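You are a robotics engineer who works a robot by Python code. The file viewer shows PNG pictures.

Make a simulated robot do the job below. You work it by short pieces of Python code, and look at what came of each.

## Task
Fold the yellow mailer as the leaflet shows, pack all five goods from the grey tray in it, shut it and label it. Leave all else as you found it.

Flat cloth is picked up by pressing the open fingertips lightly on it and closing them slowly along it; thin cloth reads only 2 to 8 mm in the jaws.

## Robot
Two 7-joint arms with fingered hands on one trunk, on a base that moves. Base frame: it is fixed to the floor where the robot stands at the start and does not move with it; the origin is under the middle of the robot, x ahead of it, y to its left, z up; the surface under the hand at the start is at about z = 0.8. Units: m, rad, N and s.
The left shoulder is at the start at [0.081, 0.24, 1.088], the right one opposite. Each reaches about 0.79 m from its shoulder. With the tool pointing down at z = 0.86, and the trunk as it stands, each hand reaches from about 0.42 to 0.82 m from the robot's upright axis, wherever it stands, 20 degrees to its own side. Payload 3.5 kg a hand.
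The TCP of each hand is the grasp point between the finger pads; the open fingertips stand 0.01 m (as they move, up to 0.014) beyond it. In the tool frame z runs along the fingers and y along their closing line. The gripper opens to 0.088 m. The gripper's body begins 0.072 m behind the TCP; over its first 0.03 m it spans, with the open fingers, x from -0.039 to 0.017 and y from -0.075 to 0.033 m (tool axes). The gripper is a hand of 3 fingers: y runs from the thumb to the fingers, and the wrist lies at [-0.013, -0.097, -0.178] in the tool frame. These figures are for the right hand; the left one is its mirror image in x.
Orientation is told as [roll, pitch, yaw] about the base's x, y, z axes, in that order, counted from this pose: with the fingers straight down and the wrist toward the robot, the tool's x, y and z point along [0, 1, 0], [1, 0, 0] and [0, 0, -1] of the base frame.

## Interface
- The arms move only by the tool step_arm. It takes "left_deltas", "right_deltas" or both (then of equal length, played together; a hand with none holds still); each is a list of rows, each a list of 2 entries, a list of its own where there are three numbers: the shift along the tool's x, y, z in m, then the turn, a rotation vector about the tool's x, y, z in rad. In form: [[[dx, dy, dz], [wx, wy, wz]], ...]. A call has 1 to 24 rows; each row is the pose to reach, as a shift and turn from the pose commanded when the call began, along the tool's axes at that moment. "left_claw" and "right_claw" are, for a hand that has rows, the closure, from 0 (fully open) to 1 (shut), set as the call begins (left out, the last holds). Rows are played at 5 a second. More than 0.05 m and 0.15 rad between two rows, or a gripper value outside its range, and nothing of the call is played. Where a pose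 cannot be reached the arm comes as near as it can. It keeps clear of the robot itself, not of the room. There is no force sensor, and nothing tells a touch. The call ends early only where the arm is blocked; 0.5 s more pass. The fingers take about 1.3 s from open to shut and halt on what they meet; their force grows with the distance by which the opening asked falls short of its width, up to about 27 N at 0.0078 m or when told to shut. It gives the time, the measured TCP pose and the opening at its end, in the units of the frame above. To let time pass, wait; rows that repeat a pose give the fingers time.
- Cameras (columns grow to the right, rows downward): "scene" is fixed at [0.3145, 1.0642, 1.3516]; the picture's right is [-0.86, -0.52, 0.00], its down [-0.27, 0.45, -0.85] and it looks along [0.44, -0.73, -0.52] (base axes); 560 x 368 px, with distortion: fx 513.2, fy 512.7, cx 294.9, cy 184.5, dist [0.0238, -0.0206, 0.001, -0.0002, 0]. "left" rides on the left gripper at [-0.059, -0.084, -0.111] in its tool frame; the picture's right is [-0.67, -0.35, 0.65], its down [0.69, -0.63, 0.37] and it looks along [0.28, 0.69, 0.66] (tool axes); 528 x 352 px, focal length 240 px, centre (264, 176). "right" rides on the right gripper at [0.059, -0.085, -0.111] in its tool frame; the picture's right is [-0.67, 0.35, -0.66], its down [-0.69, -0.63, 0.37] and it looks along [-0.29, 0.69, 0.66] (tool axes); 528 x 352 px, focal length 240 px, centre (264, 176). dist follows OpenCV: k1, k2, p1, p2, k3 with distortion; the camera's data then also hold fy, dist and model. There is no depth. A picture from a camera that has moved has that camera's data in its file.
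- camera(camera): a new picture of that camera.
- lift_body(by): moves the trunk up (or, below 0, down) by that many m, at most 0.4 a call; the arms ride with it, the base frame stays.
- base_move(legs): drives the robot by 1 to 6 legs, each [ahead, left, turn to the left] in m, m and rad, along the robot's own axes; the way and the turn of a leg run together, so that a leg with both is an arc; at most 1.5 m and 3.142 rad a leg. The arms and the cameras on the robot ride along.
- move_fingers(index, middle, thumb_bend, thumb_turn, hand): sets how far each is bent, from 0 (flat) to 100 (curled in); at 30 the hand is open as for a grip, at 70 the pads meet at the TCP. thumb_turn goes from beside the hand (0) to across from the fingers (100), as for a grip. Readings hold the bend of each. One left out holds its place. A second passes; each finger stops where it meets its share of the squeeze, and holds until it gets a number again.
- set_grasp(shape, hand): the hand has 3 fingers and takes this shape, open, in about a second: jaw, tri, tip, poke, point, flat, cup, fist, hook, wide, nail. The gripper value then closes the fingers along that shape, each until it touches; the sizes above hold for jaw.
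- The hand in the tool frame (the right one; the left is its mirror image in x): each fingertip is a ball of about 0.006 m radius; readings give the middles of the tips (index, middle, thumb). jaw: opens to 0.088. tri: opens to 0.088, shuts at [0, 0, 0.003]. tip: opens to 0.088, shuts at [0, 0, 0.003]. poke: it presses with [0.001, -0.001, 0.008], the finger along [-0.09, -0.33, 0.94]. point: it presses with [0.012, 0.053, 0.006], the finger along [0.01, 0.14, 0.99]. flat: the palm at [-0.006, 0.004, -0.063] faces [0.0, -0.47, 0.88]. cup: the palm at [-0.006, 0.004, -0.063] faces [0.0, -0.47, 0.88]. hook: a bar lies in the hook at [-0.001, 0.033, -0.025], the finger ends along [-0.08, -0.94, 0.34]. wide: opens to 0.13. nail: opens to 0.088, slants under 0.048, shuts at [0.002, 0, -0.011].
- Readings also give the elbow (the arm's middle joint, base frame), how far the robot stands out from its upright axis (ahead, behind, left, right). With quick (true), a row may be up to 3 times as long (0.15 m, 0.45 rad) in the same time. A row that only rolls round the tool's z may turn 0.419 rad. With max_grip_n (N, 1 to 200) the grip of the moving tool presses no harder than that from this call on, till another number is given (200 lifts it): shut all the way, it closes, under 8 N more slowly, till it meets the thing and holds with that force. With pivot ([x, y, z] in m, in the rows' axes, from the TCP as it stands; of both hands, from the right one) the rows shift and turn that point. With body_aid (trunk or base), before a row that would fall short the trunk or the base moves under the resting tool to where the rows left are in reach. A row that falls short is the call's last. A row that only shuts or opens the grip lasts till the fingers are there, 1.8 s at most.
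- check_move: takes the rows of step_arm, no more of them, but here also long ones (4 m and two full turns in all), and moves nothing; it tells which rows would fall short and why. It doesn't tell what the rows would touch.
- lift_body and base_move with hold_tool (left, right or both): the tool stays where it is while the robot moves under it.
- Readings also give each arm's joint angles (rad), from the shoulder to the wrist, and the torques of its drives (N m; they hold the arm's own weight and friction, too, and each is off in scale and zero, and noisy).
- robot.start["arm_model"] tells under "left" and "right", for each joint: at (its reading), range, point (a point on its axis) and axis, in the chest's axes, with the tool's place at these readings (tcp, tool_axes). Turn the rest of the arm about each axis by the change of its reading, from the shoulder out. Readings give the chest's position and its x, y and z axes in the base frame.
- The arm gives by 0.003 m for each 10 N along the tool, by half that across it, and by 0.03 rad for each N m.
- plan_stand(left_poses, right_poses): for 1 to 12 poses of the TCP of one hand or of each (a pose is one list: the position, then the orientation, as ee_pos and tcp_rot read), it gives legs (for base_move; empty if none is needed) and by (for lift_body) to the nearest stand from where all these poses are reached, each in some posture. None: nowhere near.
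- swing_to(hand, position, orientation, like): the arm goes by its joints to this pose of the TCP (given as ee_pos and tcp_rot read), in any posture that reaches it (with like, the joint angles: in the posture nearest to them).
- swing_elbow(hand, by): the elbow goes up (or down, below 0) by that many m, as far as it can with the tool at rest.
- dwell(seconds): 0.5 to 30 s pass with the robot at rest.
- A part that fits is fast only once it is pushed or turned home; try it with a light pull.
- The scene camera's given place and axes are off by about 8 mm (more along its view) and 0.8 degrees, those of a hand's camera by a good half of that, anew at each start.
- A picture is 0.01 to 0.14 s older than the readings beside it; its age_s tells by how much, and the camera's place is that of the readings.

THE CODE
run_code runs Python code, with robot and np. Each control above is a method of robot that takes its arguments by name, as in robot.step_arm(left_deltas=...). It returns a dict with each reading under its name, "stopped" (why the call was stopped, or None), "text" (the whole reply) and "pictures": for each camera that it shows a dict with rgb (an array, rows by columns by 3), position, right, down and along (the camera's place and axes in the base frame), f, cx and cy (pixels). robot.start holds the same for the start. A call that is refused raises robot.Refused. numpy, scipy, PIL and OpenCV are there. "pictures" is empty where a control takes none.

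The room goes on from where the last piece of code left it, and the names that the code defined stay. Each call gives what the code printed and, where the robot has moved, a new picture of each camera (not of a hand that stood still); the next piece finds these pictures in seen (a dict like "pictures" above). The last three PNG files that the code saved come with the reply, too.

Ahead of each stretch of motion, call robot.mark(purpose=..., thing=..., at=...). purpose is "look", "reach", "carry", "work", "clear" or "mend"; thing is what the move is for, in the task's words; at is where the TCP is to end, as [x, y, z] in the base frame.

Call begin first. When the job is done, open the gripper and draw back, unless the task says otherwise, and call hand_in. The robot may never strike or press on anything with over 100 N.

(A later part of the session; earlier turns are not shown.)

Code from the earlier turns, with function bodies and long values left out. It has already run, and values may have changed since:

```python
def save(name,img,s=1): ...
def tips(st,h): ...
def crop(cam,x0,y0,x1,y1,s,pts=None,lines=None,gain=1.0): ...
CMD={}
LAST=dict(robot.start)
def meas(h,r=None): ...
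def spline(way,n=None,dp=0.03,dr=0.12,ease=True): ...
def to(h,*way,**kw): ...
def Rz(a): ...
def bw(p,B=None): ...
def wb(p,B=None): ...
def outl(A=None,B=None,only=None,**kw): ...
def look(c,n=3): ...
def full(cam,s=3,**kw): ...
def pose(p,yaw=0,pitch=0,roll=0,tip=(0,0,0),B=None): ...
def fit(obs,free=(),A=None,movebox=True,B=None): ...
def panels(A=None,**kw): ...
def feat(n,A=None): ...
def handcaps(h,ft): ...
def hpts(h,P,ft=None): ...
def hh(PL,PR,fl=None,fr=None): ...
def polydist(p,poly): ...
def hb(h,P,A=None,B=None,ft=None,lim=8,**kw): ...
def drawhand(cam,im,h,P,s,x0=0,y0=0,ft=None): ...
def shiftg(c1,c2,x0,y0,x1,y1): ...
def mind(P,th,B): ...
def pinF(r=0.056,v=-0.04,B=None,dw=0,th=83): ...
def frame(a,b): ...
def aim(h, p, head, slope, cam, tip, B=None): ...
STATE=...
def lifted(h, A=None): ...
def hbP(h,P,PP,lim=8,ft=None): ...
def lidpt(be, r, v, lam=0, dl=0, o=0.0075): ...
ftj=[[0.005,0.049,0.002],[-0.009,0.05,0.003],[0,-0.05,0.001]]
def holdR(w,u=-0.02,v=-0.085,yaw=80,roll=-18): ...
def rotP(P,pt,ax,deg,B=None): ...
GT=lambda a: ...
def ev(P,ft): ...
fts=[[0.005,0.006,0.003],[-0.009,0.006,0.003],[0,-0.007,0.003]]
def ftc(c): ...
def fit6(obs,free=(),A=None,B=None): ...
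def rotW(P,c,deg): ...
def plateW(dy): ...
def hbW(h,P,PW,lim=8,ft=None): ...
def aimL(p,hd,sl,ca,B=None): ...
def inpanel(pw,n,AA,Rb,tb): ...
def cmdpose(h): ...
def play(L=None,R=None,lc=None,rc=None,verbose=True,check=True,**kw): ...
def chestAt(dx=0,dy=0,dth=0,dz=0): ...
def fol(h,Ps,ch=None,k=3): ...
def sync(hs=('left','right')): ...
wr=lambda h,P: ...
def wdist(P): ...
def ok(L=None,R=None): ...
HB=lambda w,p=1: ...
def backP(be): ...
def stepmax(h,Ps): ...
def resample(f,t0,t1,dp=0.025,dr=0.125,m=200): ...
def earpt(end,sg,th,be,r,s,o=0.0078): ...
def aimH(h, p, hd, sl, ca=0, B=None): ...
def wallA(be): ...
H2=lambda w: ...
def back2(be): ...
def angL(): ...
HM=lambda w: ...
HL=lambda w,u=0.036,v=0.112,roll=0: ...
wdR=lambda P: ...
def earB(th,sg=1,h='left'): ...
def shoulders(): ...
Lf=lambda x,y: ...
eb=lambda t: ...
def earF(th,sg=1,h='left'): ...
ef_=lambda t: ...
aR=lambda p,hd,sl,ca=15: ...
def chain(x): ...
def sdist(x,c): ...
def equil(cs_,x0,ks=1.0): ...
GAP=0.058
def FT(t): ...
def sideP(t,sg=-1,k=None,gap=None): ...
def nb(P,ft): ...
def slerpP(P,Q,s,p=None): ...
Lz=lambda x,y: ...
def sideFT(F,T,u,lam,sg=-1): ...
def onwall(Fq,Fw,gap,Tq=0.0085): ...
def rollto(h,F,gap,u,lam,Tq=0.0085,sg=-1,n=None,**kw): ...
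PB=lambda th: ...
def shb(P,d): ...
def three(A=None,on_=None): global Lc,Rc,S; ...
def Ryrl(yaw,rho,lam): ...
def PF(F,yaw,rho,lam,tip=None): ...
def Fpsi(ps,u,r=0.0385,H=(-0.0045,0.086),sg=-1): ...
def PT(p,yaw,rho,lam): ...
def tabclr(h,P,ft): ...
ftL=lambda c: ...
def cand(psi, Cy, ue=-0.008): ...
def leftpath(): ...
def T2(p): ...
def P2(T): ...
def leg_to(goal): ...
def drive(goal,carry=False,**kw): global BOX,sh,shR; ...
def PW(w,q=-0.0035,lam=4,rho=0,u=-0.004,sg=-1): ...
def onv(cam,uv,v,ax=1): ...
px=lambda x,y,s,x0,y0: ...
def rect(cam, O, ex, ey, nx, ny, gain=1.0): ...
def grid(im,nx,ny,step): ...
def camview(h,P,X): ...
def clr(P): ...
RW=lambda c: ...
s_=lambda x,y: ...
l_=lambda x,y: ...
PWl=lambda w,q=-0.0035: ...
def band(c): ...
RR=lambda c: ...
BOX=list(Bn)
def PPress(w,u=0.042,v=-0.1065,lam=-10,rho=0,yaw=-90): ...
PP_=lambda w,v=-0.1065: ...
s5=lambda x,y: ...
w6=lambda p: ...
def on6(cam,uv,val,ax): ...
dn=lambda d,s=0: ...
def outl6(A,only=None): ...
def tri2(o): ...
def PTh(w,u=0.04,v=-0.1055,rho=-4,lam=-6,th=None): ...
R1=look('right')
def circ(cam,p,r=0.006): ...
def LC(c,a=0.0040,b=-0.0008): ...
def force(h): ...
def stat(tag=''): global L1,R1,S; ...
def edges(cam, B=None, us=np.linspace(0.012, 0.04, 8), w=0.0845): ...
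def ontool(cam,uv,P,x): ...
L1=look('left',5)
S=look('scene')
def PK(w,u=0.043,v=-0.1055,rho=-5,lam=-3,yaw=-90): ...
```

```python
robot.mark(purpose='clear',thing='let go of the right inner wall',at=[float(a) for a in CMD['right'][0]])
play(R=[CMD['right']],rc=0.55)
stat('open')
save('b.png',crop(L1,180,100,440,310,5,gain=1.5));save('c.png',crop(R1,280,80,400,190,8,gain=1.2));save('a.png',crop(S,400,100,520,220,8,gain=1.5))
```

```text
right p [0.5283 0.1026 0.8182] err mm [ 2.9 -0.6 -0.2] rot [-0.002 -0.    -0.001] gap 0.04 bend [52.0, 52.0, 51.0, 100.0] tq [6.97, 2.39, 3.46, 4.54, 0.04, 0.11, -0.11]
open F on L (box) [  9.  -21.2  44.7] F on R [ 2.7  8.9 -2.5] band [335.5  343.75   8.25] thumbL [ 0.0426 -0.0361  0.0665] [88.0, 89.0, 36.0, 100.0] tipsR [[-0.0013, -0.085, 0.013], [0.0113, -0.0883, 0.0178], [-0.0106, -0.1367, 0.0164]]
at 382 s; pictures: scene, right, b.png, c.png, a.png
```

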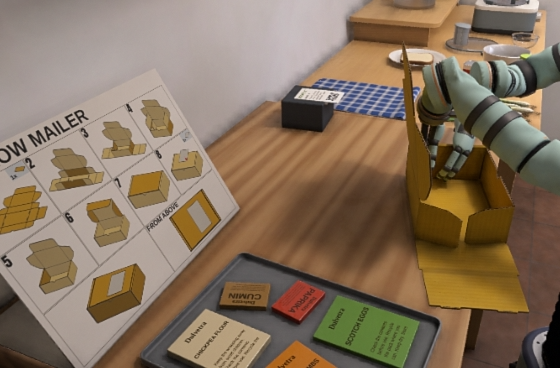

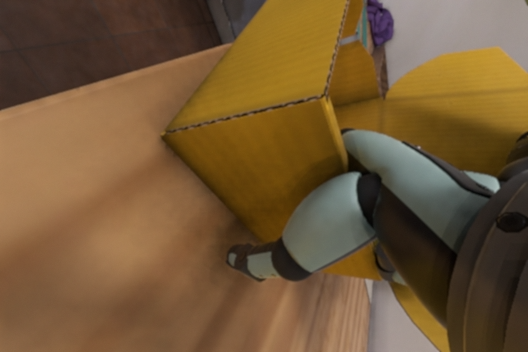

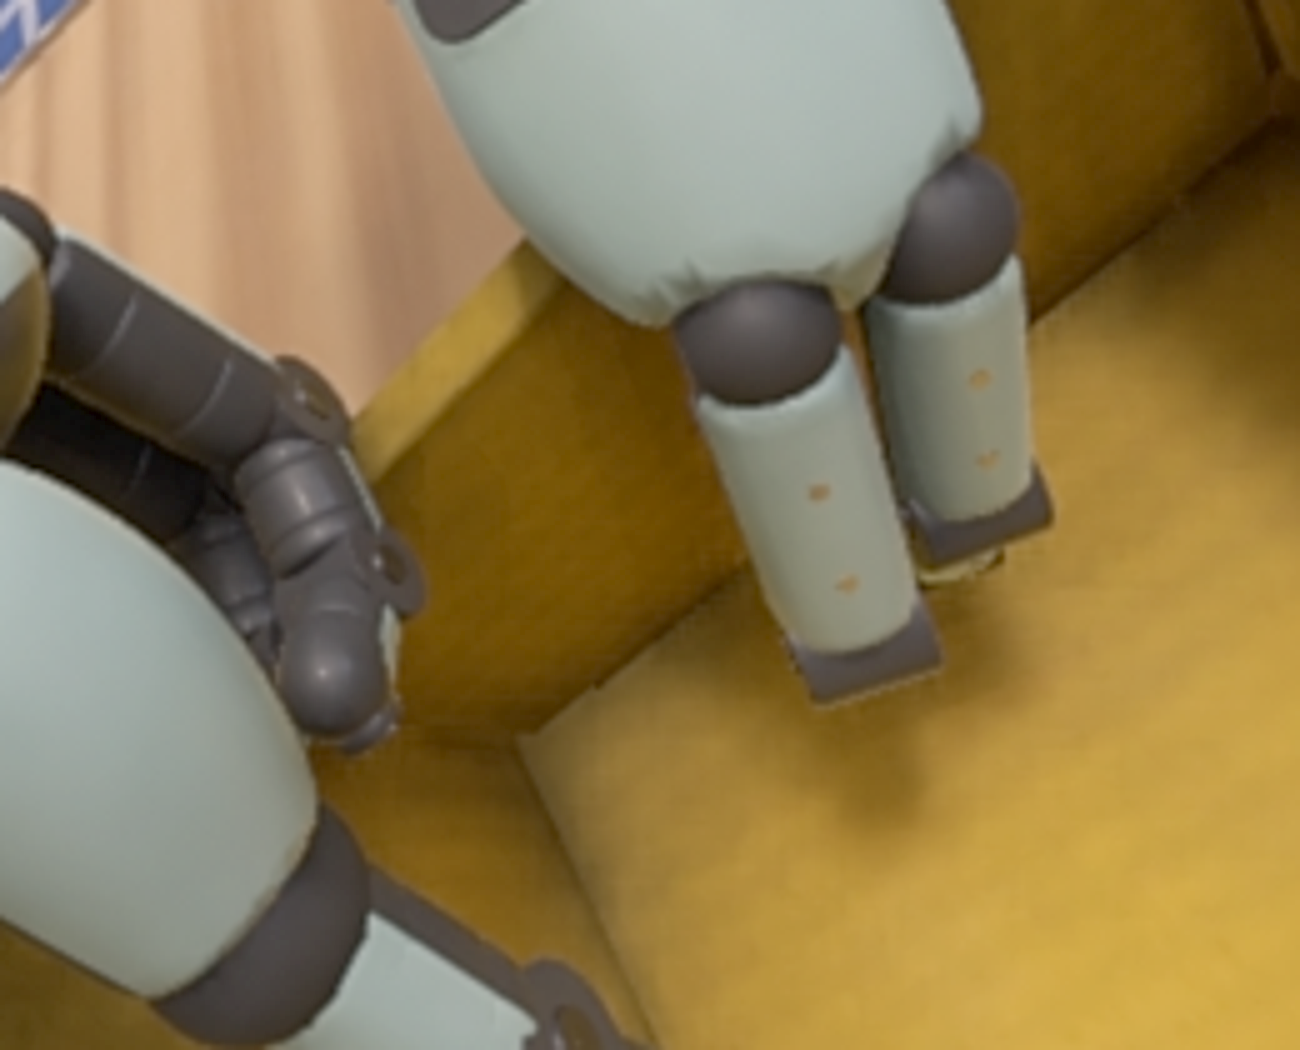

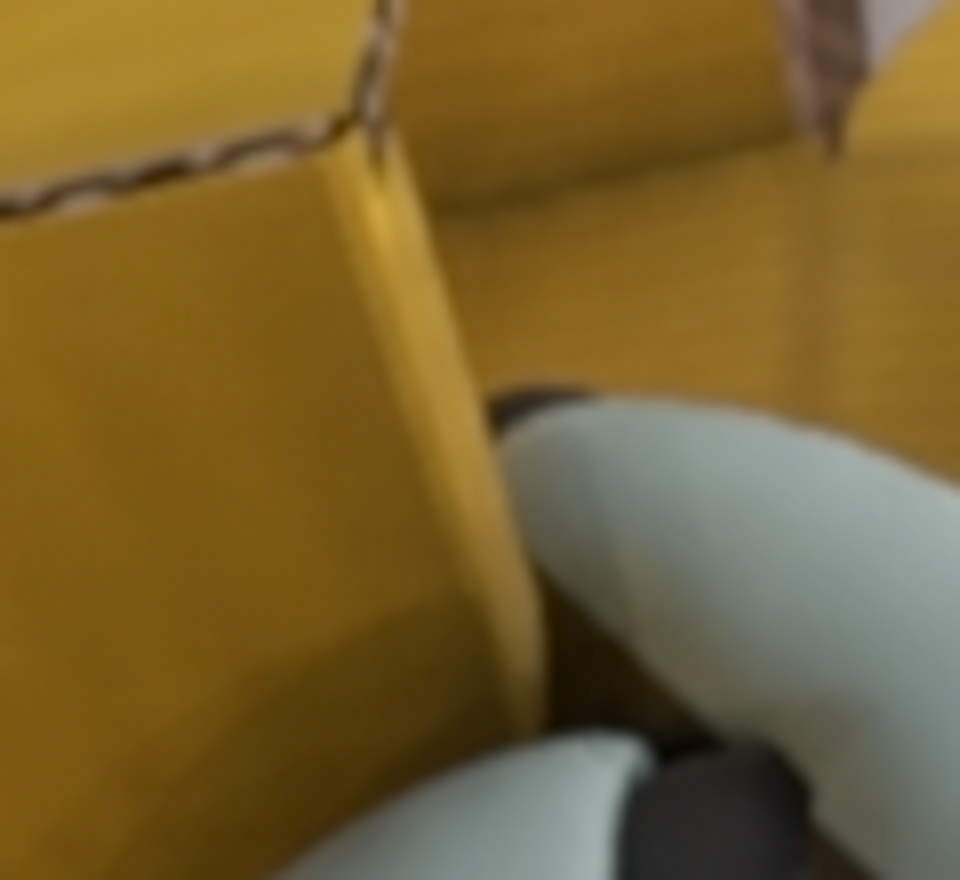

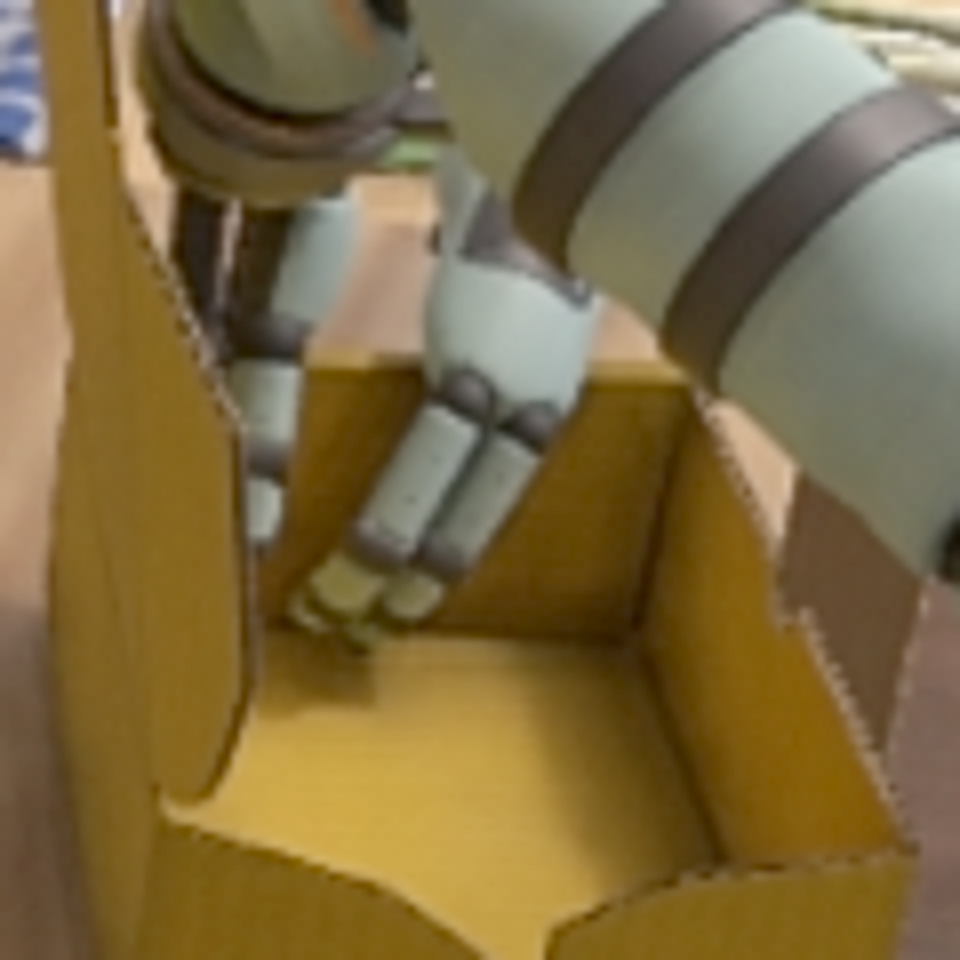

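```python
robot.mark(purpose='clear',thing='let go of the top of the right wall',at=[float(a) for a in PK(0.10)[0]])
play(L=[PK(w,u=0.0442,v=v) for w,v in ((0.064,-0.106),(0.071,-0.1065),(0.080,-0.1065),(0.092,-0.105),(0.104,-0.100))])
stat('free')
save('b.png',crop(L1,180,100,440,310,5,gain=1.5));save('c.png',crop(R1,280,80,400,190,8,gain=1.2));save('a.png',crop(S,380,60,560,320,4.5,gain=1.3))
```

```text
left p [0.5582 0.1485 0.8956] err mm [3.4 0.3 0.8] rot [-0.002  0.001 -0.003] gap 0.0346 bend [88.0, 88.0, 36.0, 100.0] tq [15.06, 3.78, 5.08, 2.89, 0.26, 0.2, 0.15]
free F on L (box) [7.4 4.4 1.7] F on R [16.6  5.3 -2.3] band [335.25 343.75   8.5 ] thumbL [ 0.0432 -0.0271  0.1011] [88.0, 88.0, 36.0, 100.0] tipsR [[0.0011, -0.0856, 0.0123], [0.0137, -0.089, 0.0171], [-0.0082, -0.1373, 0.0156]]
at 384 s; pictures: scene, left, b.png, c.png, a.png
```

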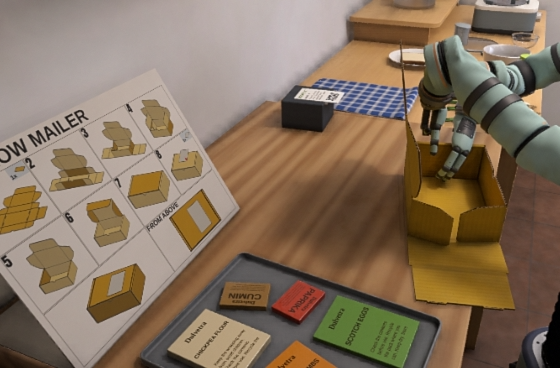

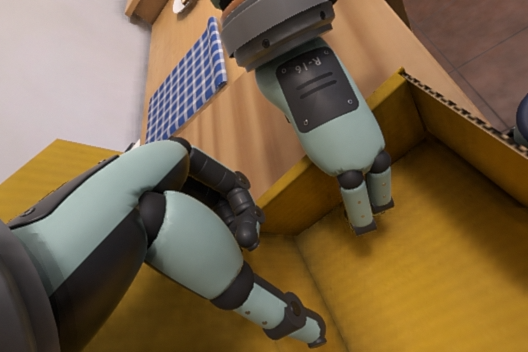

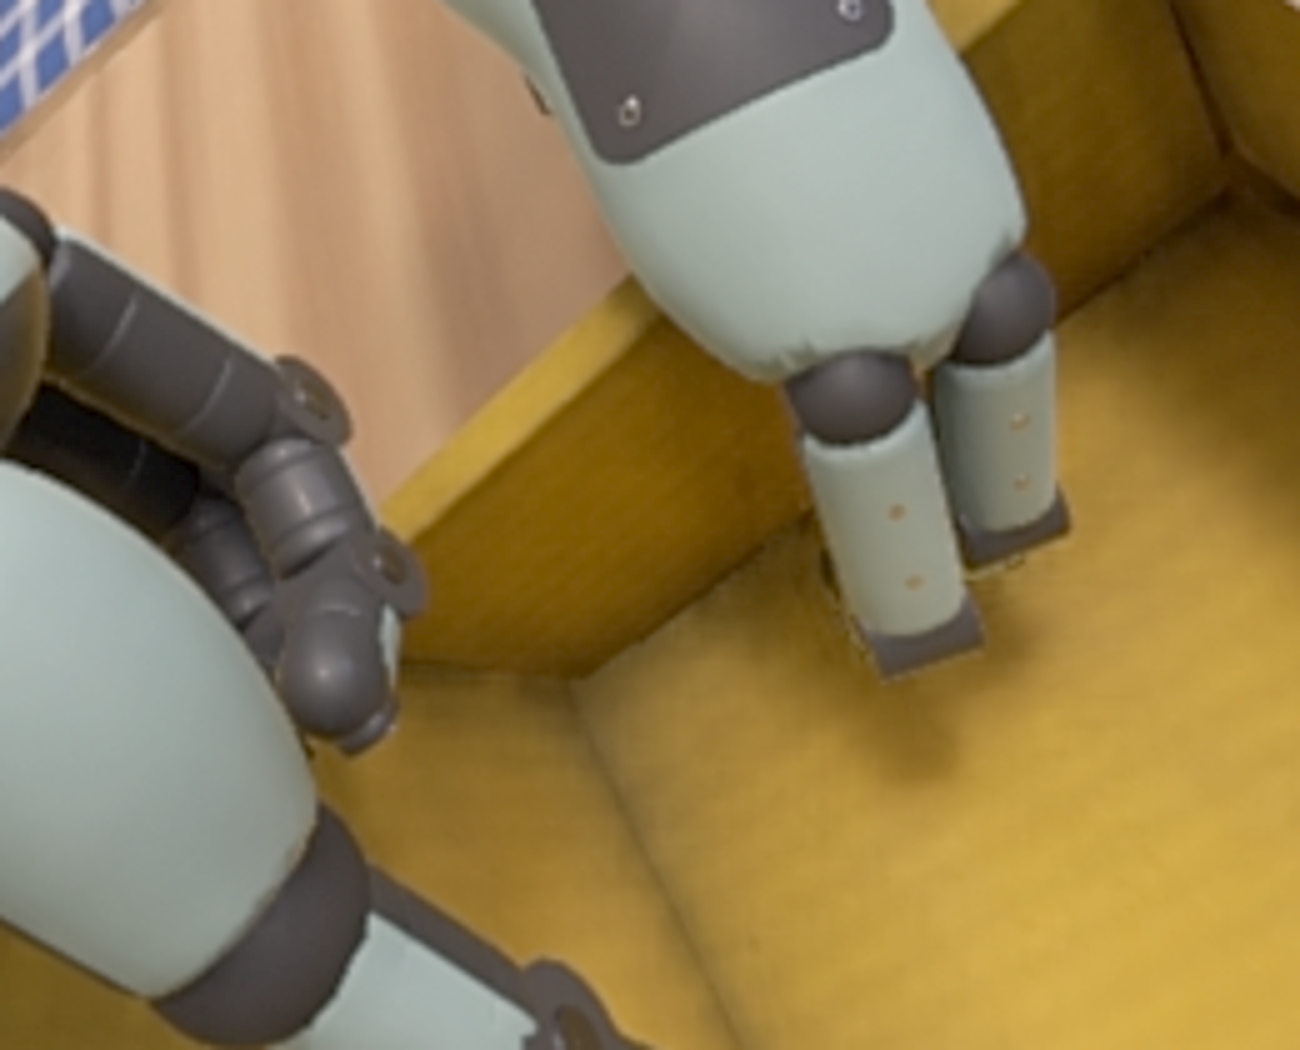

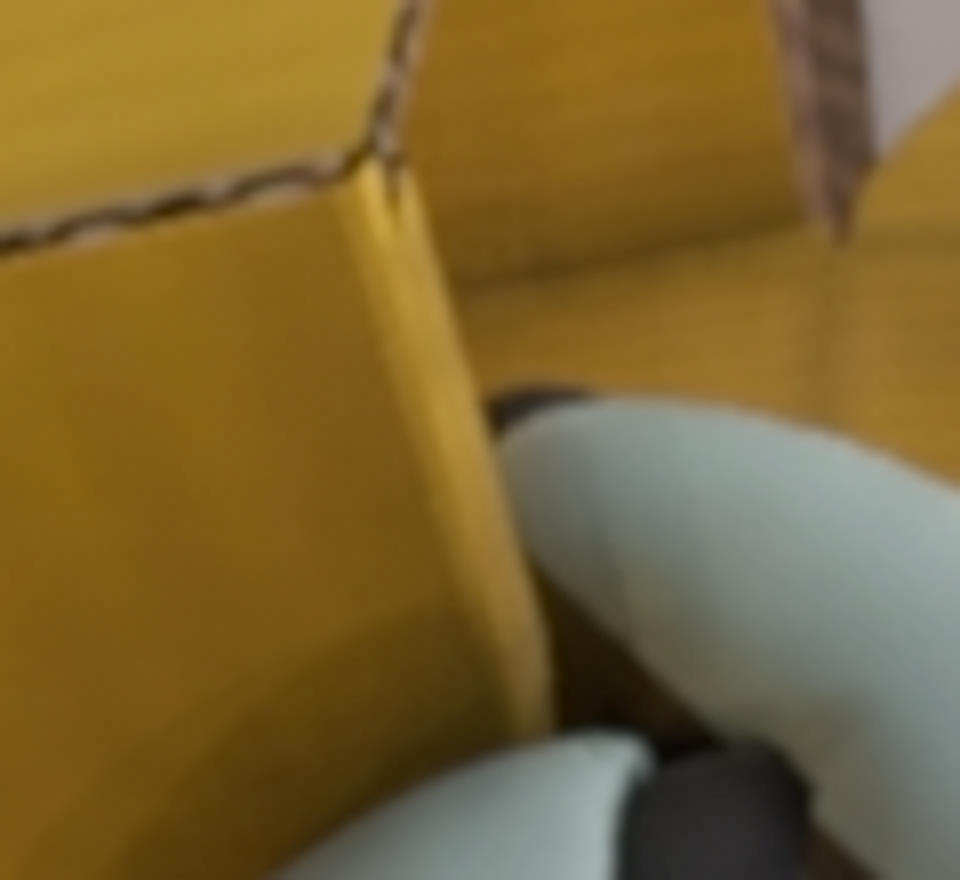

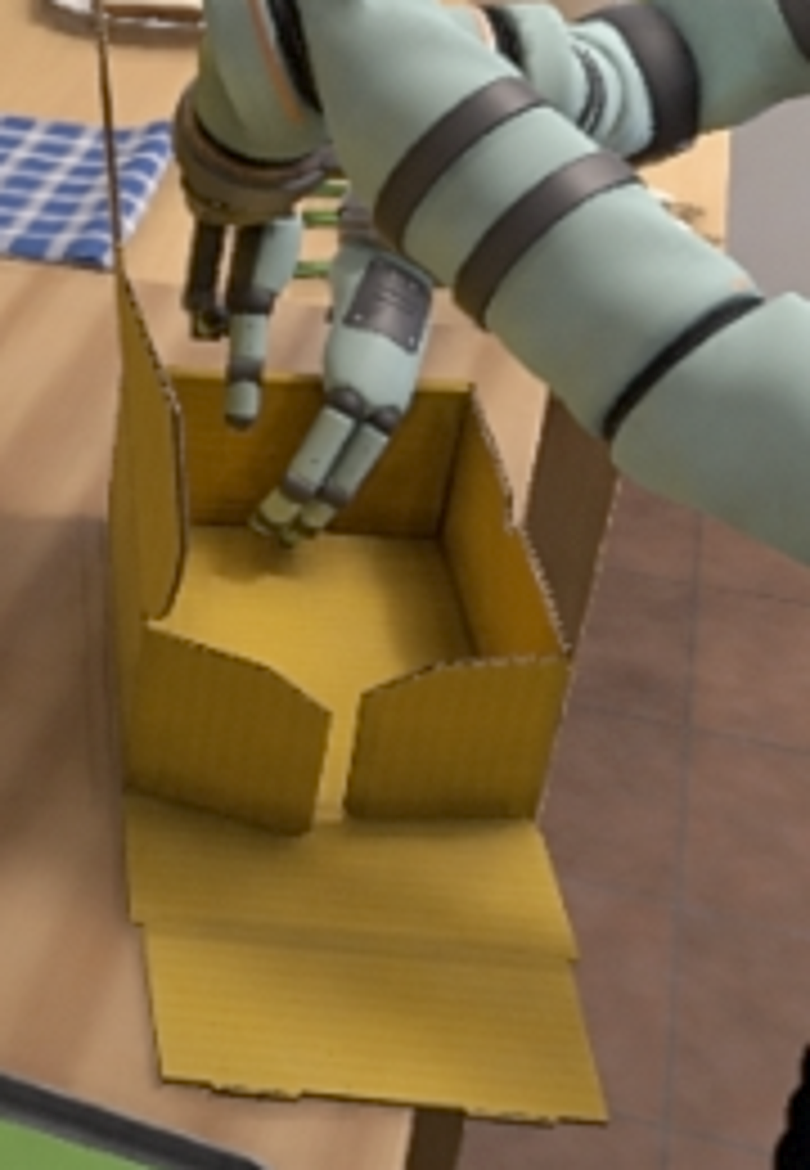

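```python
S=look('scene',5)
f_=lambda x,y:px(x,y,4.5,380,60)
obs=[(S,'cBL',f_(125,792)),(S,'cFL',f_(538,820)),(S,('front',3),f_(568,655)),(S,('front',2),f_(470,388)),(S,('back',3),f_(148,623)),
 (S,('sL',1),f_(132,920)),(S,('sL',2),f_(577,960)),(S,('iL',1),f_(163,1080)),(S,('iL',2),f_(605,1121)),(L1,'cBR',px(575,682,5,180,100)+[-3,-4]),]
A,R6_,t6,x6=fit6(obs[:-1],free=('front','back','sL'))
B2,A2=fit(obs[:-1],free=('front','back','sL'),A=STATE)
save('a.png',crop(S,380,60,560,320,4.5,gain=1.3,lines=outl(A2,B2)))
save('b.png',full(L1,2.5,lines=outl(A2,B2,only=['base','front','back','pR','iR'])))
print(np.round(wb(tips(LAST,'right'),B2),4))
```

```text
xy [0.4925 0.2067] yaw 22.0 dz 0.0011 rx,ry [-0.1  0.4] {'front': np.float64(91.0), 'back': np.float64(90.8), 'sL': np.float64(-0.3)} res [-0.  -0.5 -0.3  0.1 -0.2  0.1  0.2  0.2 -0.   0.3  0.1 -0.1  0.2 -0.7 -0.2  0.2  0.3  0.3]
box [0.4932 0.2055] 22.1 {'front': np.float64(90.9), 'back': np.float64(90.4), 'sL': np.float64(-0.6)} res [ 0.  -0.7 -0.6  0.2 -0.1  0.3  0.   0.6 -0.   0.1  0.2 -0.3 -0.  -0.6  0.1  0.   0.3  0.4]
[[-0.0029 -0.0825  0.0123]
 [ 0.01   -0.0848  0.0171]
 [-0.0082 -0.1347  0.0156]]
at 384 s; pictures: a.png, b.png
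```

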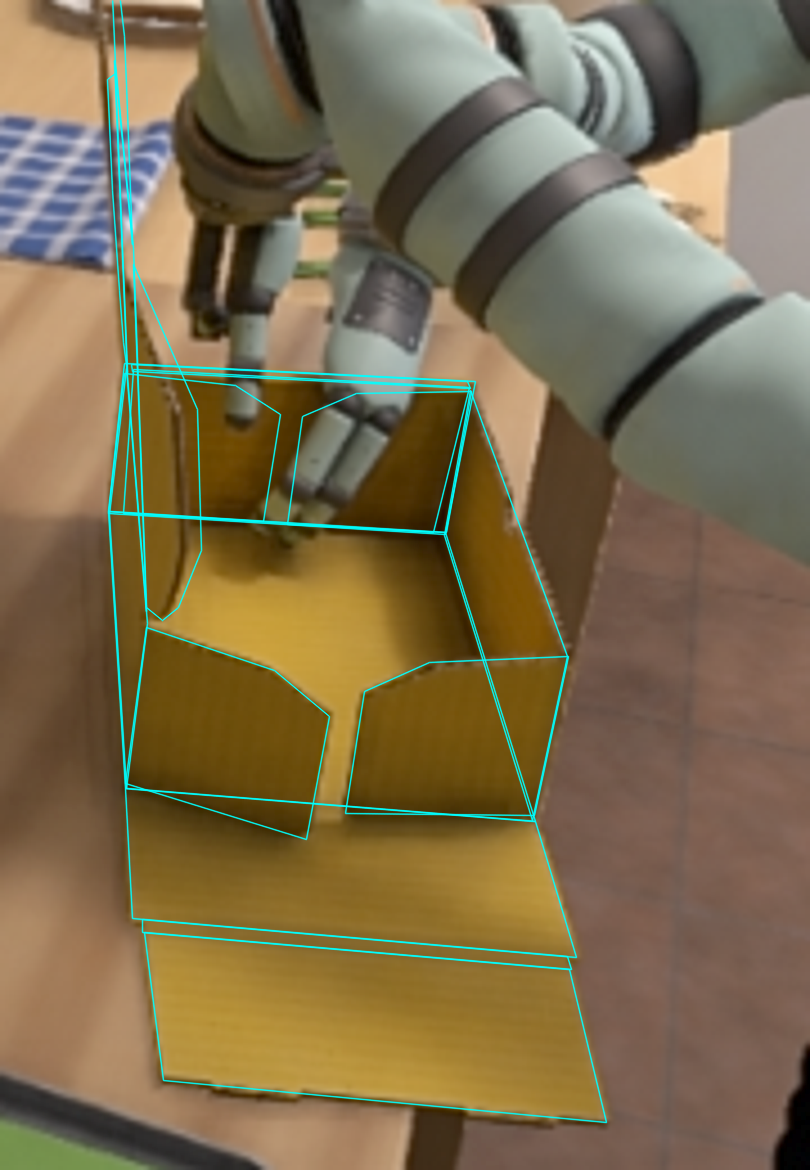

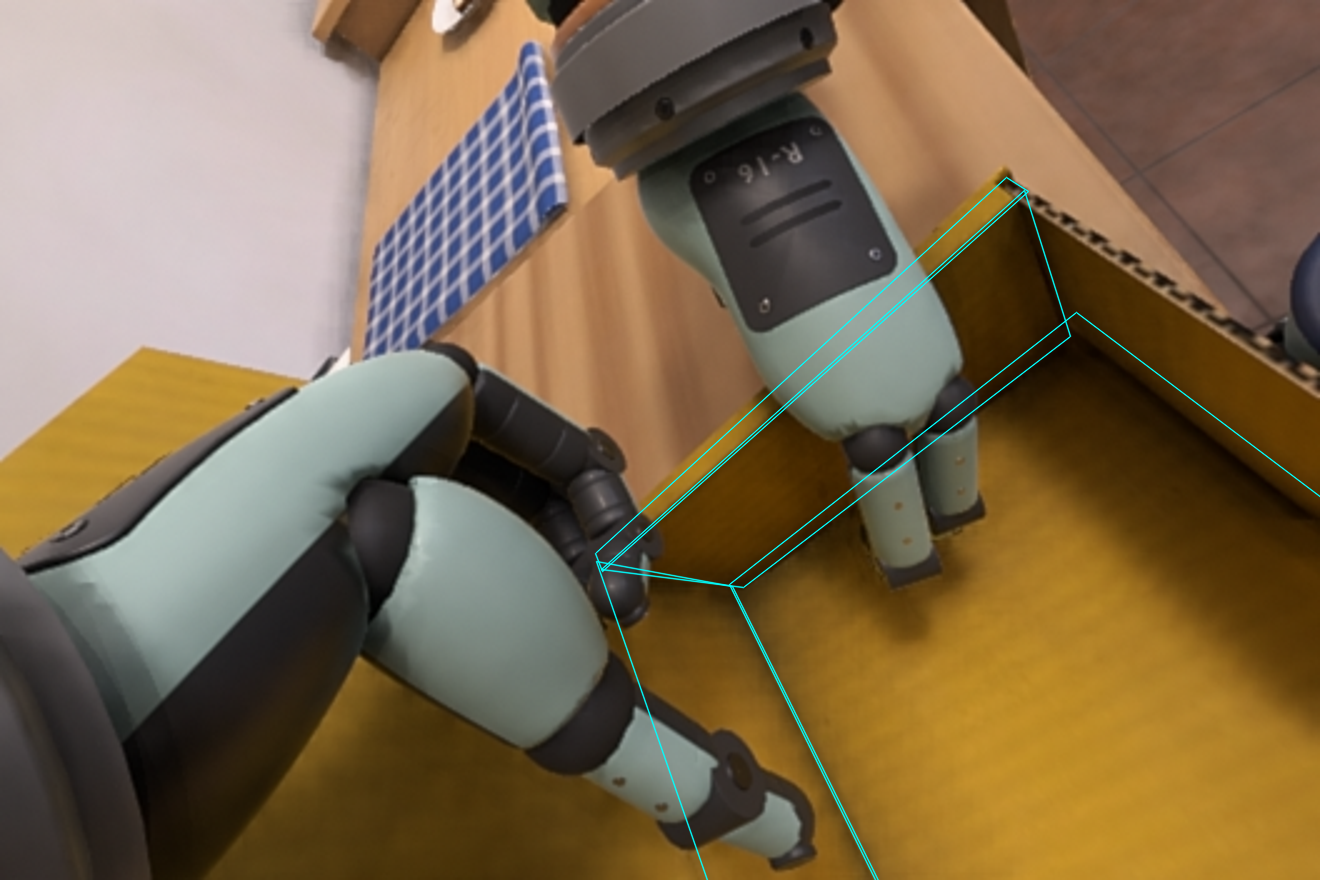

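```python
BOX[:]=B2;STATE.update(front=91,back=90.5,dL=10,lid=-7)
print('GAP',GAP,ftj,fts)
sh,shR=shoulders();print(np.round(wb(sh),3),np.round(wb(shR),3))
KNR=np.array([-0.003,0.015,-0.010])
def PKR(w,u=0.043,v=0.1055,rho=-5,lam=3,yaw=90):
    R=Rz(BOX[2])@Ryrl(yaw,rho,lam);return (bw((u,v,w))-R@KNR,R)
for kw in [dict(),dict(yaw=75),dict(yaw=60),dict(yaw=60,rho=0),dict(yaw=70,rho=0,u=0.035)]:
    print(kw,round(wdR(PKR(0.07,**kw)),3))
print('HM',round(wdR(HM(0.006)),3))
for P in leftpath(): print(np.round(wb(P[0]),3),round(wdist(P),3),tabclr('left',P,ftL(0)),hh(P,HM(0.006),ftL(0),ftc(0)))
print('pinch',[round(wdist(PW(0.022,lam=l,sg=1)),3) for l in (4,15,23)])
for i in (30,60,90,120,150): print(i,hb('right',HM(0.006),STATE,ft=ftc(0),lim=15,sL=90,pL=i/2,iL=i/2))
```

```text
GAP 0.058 [[0.005, 0.049, 0.002], [-0.009, 0.05, 0.003], [0, -0.05, 0.001]] [[0.005, 0.006, 0.003], [-0.009, 0.006, 0.003], [0, -0.007, 0.003]]
[-0.459  0.151  0.289] [-0.432 -0.328  0.289]
{} 0.584
{'yaw': 75} 0.566
{'yaw': 60} 0.553
{'yaw': 60, 'rho': 0} 0.54
{'yaw': 70, 'rho': 0, 'u': 0.035} 0.543
HM 0.46
[0.02 0.15 0.13] 0.456 121 (99, 'ix3', 'palm')
[-0.109  0.277  0.067] 0.437 88 (269, 'th3', 'ix2')
[-0.124  0.263 -0.059] 0.512 95 (260, 'ix3', 'ix2')
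[-0.049  0.233 -0.059] 0.533 15 (204, 'ix3', 'ix2')
[-0.049  0.232 -0.022] 0.503 17 (202, 'ix3', 'ix2')
[-0.049  0.229  0.007] 0.481 17 (201, 'ix3', 'ix1')
[-0.049  0.221  0.03 ] 0.465 15 (196, 'ix3', 'ix1')
[-0.049  0.207  0.047] 0.453 11 (183, 'th3', 'ix2')
[-0.048  0.189  0.06 ] 0.442 10 (166, 'th3', 'ix2')
[-0.047  0.169  0.07 ] 0.433 15 (147, 'th3', 'ix2')
[-0.043  0.151  0.079] 0.427 23 (132, 'th3', 'ix2')
[-0.038  0.136  0.086] 0.424 30 (120, 'th3', 'ix1')
[-0.034  0.125  0.088] 0.423 33 (110, 'th3', 'ix1')
[-0.03   0.115  0.09 ] 0.423 35 (101, 'ix3', 'palm')
[-0.025  0.109  0.088] 0.422 37 (86, 'ix3', 'palm')
[-0.02   0.104  0.086] 0.419 40 (70, 'ix3', 'palm')
[-0.015  0.1    0.081] 0.416 42 (54, 'ix3', 'palm')
[-0.011  0.097  0.075] 0.414 44 (40, 'ix3', 'palm')
[-0.008  0.094  0.07 ] 0.414 47 (30, 'ix3', 'palm')
[-0.006  0.093  0.063] 0.416 48 (22, 'mid2', 'palm')
[-0.005  0.092  0.056] 0.419 46 (18, 'mid2', 'ix1')
[-0.004  0.092  0.049] 0.423 39 (11, 'mid2', 'ix1')
pinch [np.float64(0.467), np.float64(0.435), np.float64(0.413)]
30 {'base:ix2': 6, 'base:ix3': -5, 'base:mid2': 6, 'base:mid3': -5, 'base:th2': 10, 'base:th3': -5, 'table:ix2': 10, 'table:ix3': -2, 'table:mid2': 9, 'table:mid3': -2, 'table:th2': 14, 'table:th3': -2}
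60 {'base:ix2': 6, 'base:ix3': -5, 'base:mid2': 6, 'base:mid3': -5, 'base:th2': 10, 'base:th3': -5, 'table:ix2': 10, 'table:ix3': -2, 'table:mid2': 9, 'table:mid3': -2, 'table:th2': 14, 'table:th3': -2}
90 {'base:ix2': 6, 'base:ix3': -5, 'base:mid2': 6, 'base:mid3': -5, 'base:th2': 10, 'base:th3': -5, 'table:ix2': 10, 'table:ix3': -2, 'table:mid2': 9, 'table:mid3': -2, 'table:th2': 14, 'table:th3': -2}
120 {'base:ix2': 6, 'base:ix3': -5, 'base:mid2': 6, 'base:mid3': -5, 'base:th2': 10, 'base:th3': -5, 'iL:mid1': 11, 'iL:mid2': 12, 'table:ix2': 10, 'table:ix3': -2, 'table:mid2': 9, 'table:mid3': -2, 'table:th2': 14, 'table:th3': -2}
150 {'base:ix2': 6, 'base:ix3': -5, 'base:mid2': 6, 'base:mid3': -5, 'base:th2': 10, 'base:th3': -5, 'table:ix2': 10, 'table:ix3': -2, 'table:mid2': 9, 'table:mid3': -2, 'table:th2': 14, 'table:th3': -2}
at 384 s; pictures: none, as the robot has not moved
```

```python
ftW=[[-0.0067,-0.0043,0.0003],[0.0086,0.0019,0.0026],[0.0011,0.0059,-0.0018]]
def earang(P,ft,nm='eBL',a0=60):
    p,r,n=hpts('left',P,ft);p=wb(p)
    for a in np.arange(175,a0,-1.0):
        d=polydist(p,panels(STATE,**{nm:a})[nm])-r-0.001
        if d.min()<0: 
            i=d.argmin();return a,str(n[i]),np.round(p[i],3)
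    return None
PE=lambda u,v,w=0.04,yaw=-90:PT((u,v,w),yaw,10,-12)
for u,v in [(0.028,0.185),(0.028,0.165),(0.028,0.14),(0.028,0.12),(0.030,0.10),(0.034,0.088),(0.039,0.082),(0.042,0.08)]:
    P=PE(u,v);print(u,v,earang(P,ftW),{k:x for k,x in hb('left',P,STATE,ft=ftW,lim=12).items() if 'eBL' not in k},hh(P,HM(0.006),ftW,ftc(0)),round(wdist(P),3))
```

```text
0.028 0.185 None {} (126, 'mid1', 'mid1') 0.498
0.028 0.165 (np.float64(64.0), 'mid1', array([0.034, 0.14 , 0.071])) {} (107, 'mid1', 'mid1') 0.492
0.028 0.14 (np.float64(94.0), 'mid1', array([0.034, 0.115, 0.071])) {} (83, 'mid1', 'mid1') 0.486
0.028 0.12 (np.float64(120.0), 'mid1', array([0.034, 0.095, 0.071])) {} (64, 'mid1', 'mid1') 0.481
0.03 0.1 (np.float64(139.0), 'mid1', array([0.036, 0.075, 0.071])) {} (46, 'mid1', 'mid1') 0.48
0.034 0.088 (np.float64(149.0), 'mid1', array([0.04 , 0.063, 0.071])) {} (37, 'mid1', 'mid1') 0.482
0.039 0.082 (np.float64(156.0), 'mid1', array([0.045, 0.057, 0.071])) {'dL:ring': 9} (34, 'mid1', 'mid1') 0.486
0.042 0.08 (np.float64(159.0), 'mid1', array([0.048, 0.055, 0.071])) {'dL:ring': 6, 'dL:wrist': 12} (34, 'mid1', 'mid1') 0.489
at 384 s; pictures: none, as the robot has not moved
```

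```python
PR=CMD['right'];PL=CMD['left']
Lw=[PT((0.03,-0.04,0.125),-90,0,-8),PT((0.018,0.08,0.125),-90,6,-12),PT((0.02,0.175,0.10),-90,10,-12),PE(0.026,0.182)]
Rw=[shb(PR,(-0.008,0,0.035)),shb(PR,(-0.015,0.003,0.088)),pose((-0.005,-0.04,0.105),72,1,-8),HM(0.05),HM(0.012)]
Lr=to('left',*Lw,dp=0.028);Rr=to('right',*Rw,dp=0.02)
print(len(Lr),len(Rr))
n=max(len(Lr),len(Rr));Lr=Lr+[Lr[-1]]*(n-len(Lr));Rr=Rr+[Rr[-1]]*(n-len(Rr))
for i,(a,b) in enumerate(zip(Lr,Rr)):
    print(i,np.round(wb(a[0]),3),np.round(wb(b[0]),3),hh(a,b,None if i<3 else ftW,ftc(0.55 if i<6 else 0)),hb('left',a,STATE,ft=None if i<3 else ftW,lim=8),hb('right',b,STATE,ft=ftc(0.55 if i<6 else 0),lim=6))
print(ok(Lr,Rr))
```

```text
14 15
0 [ 0.033 -0.062  0.112] [-0.012 -0.107  0.032] (39, 'ix1', 'palm') {} {'sR:th1': 5, 'pR:th1': 5}
1 [ 0.031 -0.045  0.124] [-0.015 -0.107  0.047] (40, 'ix1', 'palm') {} {}
2 [ 0.028 -0.026  0.125] [-0.018 -0.106  0.064] (37, 'ix1', 'palm') {} {}
3 [ 0.025 -0.002  0.125] [-0.02  -0.105  0.086] (43, 'palm', 'palm') {} {}
4 [0.022 0.023 0.125] [-0.023 -0.104  0.103] (56, 'palm', 'palm') {} {}
5 [0.02  0.049 0.125] [-0.024 -0.101  0.106] (75, 'mid1', 'mid1') {} {}
6 [0.018 0.076 0.125] [-0.019 -0.083  0.106] (67, 'mid1', 'mid1') {} {}
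7 [0.018 0.103 0.124] [-0.011 -0.059  0.106] (68, 'mid1', 'mid1') {} {}
8 [0.018 0.134 0.118] [-0.006 -0.041  0.105] (82, 'mid1', 'mid1') {} {}
9 [0.018 0.16  0.111] [-0.003 -0.036  0.098] (103, 'mid1', 'mid1') {} {}
10 [0.02  0.174 0.101] [-0.001 -0.032  0.079] (115, 'mid1', 'mid1') {} {}
11 [0.022 0.179 0.087] [-0.    -0.03   0.058] (119, 'mid1', 'mid1') {} {}
12 [0.024 0.182 0.064] [-0.    -0.03   0.041] (121, 'mid1', 'mid1') {} {}
13 [0.026 0.182 0.04 ] [-0.    -0.03   0.026] (121, 'mid1', 'mid1') {} {}
14 [0.026 0.182 0.04 ] [-0.    -0.03   0.012] (122, 'mid1', 'mid1') {} {'base:ix3': 1, 'base:mid3': 1, 'base:th3': 1, 'table:ix3': 4, 'table:mid3': 4, 'table:th3': 4}
OK
at 384 s; pictures: scene
```

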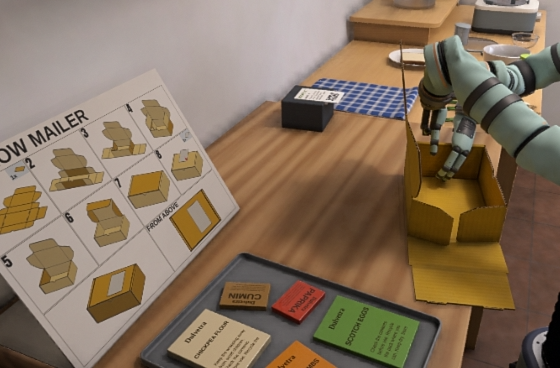

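```python
for h in ('left','right'):
    d=(cmdpose(h)[0]-tips(LAST,h)).mean(0);print(h,'cmd-meas',np.round(d*1e3,1),'CMD-meas',np.round((CMD[h][0]-meas(h)[0])*1e3,1))
    CMD[h]=(meas(h)[0]+d,CMD[h][1])
robot.mark(purpose='reach',thing='base of the mailer and its back left ear',at=[float(a) for a in Lr[-1][0]])
play(Lr+[Lr[-1]]*2,Rr+[HM(0.007),HM(0.0045)],lc=1.0,rc=0.0,max_grip_n=27)
E0={'left':np.zeros(3),'right':np.zeros(3)}
print(force('right'),np.round(wb(tips(LAST,'right')),4),LAST['left_fingertips'])
S=look('scene');L1=look('left');R1=look('right')
save('a.png',crop(S,380,60,560,320,4.5,gain=1.3,lines=outl(STATE,only=['base','front','back','sL','eBL','eFL'])))
```

```text
left cmd-meas [-1.  -1.8  0.4] CMD-meas [-3.4 -0.3 -0.8]
right cmd-meas [-3.1 -0.7  1.3] CMD-meas [-5.3  0.1  0.9]
  left p [0.4507 0.3859 0.8404] err mm [2.  2.1 0.4] rot [ 0.004 -0.     0.006] gap 0.0 bend [72.0, 72.0, 76.0, 100.0] tq [11.36, 7.24, 4.9, 3.36, 0.36, 0.34, 0.15]
  right p [0.5055 0.179  0.8106] err mm [1.  1.3 6.1] rot [ 0.011 -0.003 -0.003] gap 0.0799 bend [31.0, 30.0, 35.0, 98.0] tq [2.32, 1.56, -1.61, 0.56, 0.37, -0.63, -0.11]
[11.7  5.6 21. ] [[ 0.0117  0.0186  0.0096]
 [ 0.0264  0.0153  0.0106]
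 [-0.0145 -0.0776  0.0078]] [[-0.0047, -0.003, 0.0018], [0.009, 0.0002, 0.0024], [0.0007, 0.0017, -0.0007]]
at 389 s; pictures: scene, right, left, a.png
```

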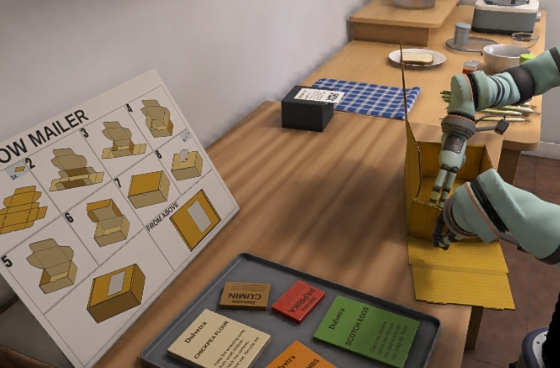

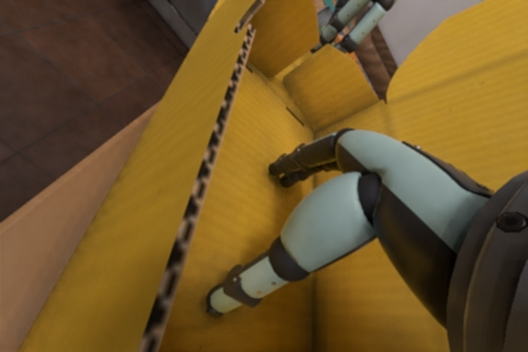

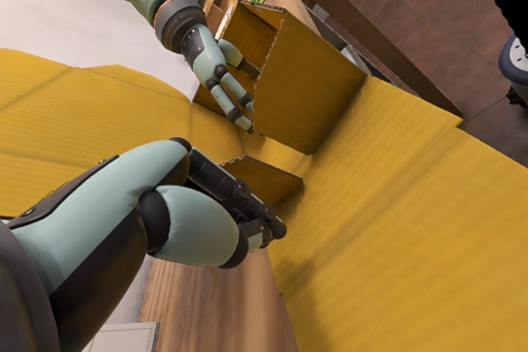

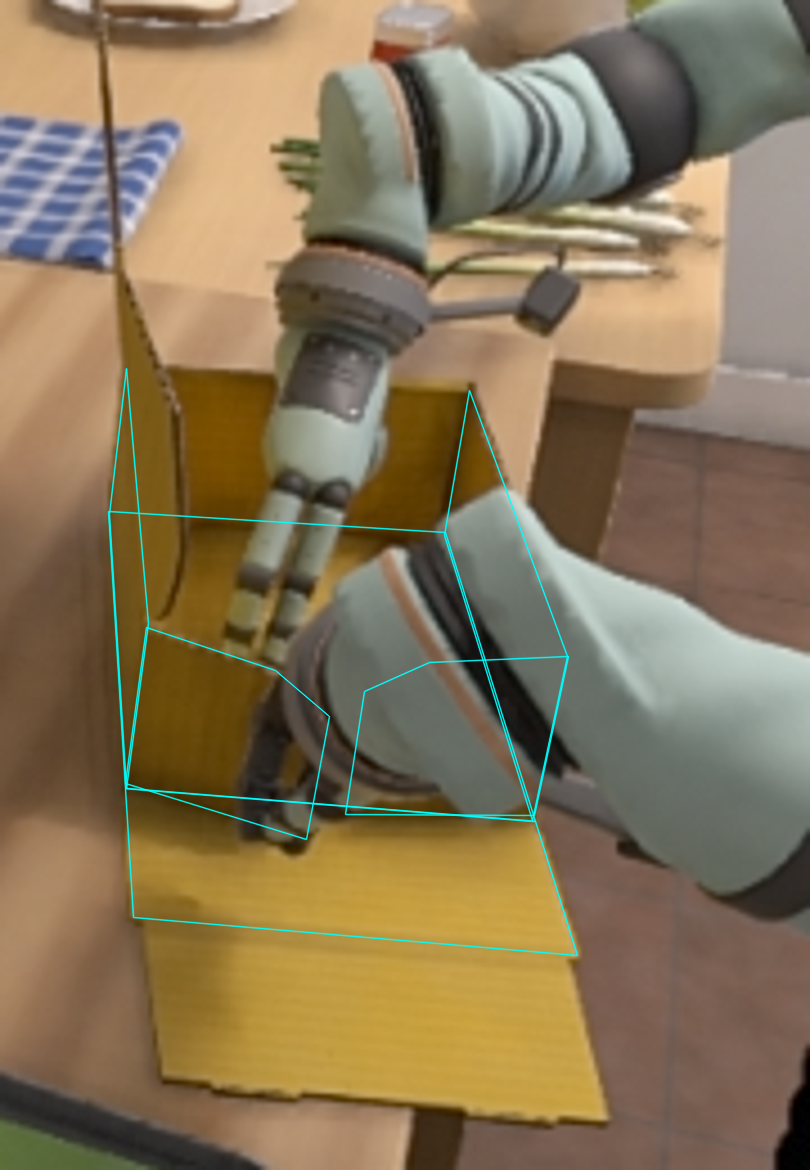

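```python
robot.mark(purpose='work',thing='fold the back left ear of the mailer in',at=[float(a) for a in PE(0.033,0.085)[0]])
rows=to('left',PE(0.026,0.14),PE(0.028,0.10),PE(0.033,0.085),dp=0.018)
back=spline([rows[-1],PE(0.027,0.12,0.043),PE(0.02,0.16,0.05),PT((-0.005,0.215,0.06),-90,14,-16)],dp=0.03)
play(L=rows+[rows[-1]]+back)
S=look('scene');L1=look('left');R1=look('right')
save('a.png',crop(S,380,120,560,320,5,gain=1.3,lines=outl(STATE,only=['base','front','back','sL','eFL'])+outl(STATE,only=['eBL'],eBL=85)))
save('b.png',full(L1,2.2,lines=outl(STATE,only=['base','front','back','sL','eFL'])+outl(STATE,only=['eBL'],eBL=85)))
save('c.png',crop(R1,200,0,440,180,5,lines=outl(STATE,only=['eFL'])+outl(STATE,only=['eBL'],eBL=85)))
```

```text
left p [0.4066 0.4042 0.8604] err mm [-1.   1.5  0.4] rot [ 0.006  0.    -0.003] gap 0.0 bend [72.0, 72.0, 76.0, 100.0] tq [9.92, 8.07, 4.83, 2.83, 0.39, 0.35, 0.1]
at 394 s; pictures: scene, right, left, a.png, b.png, c.png
```

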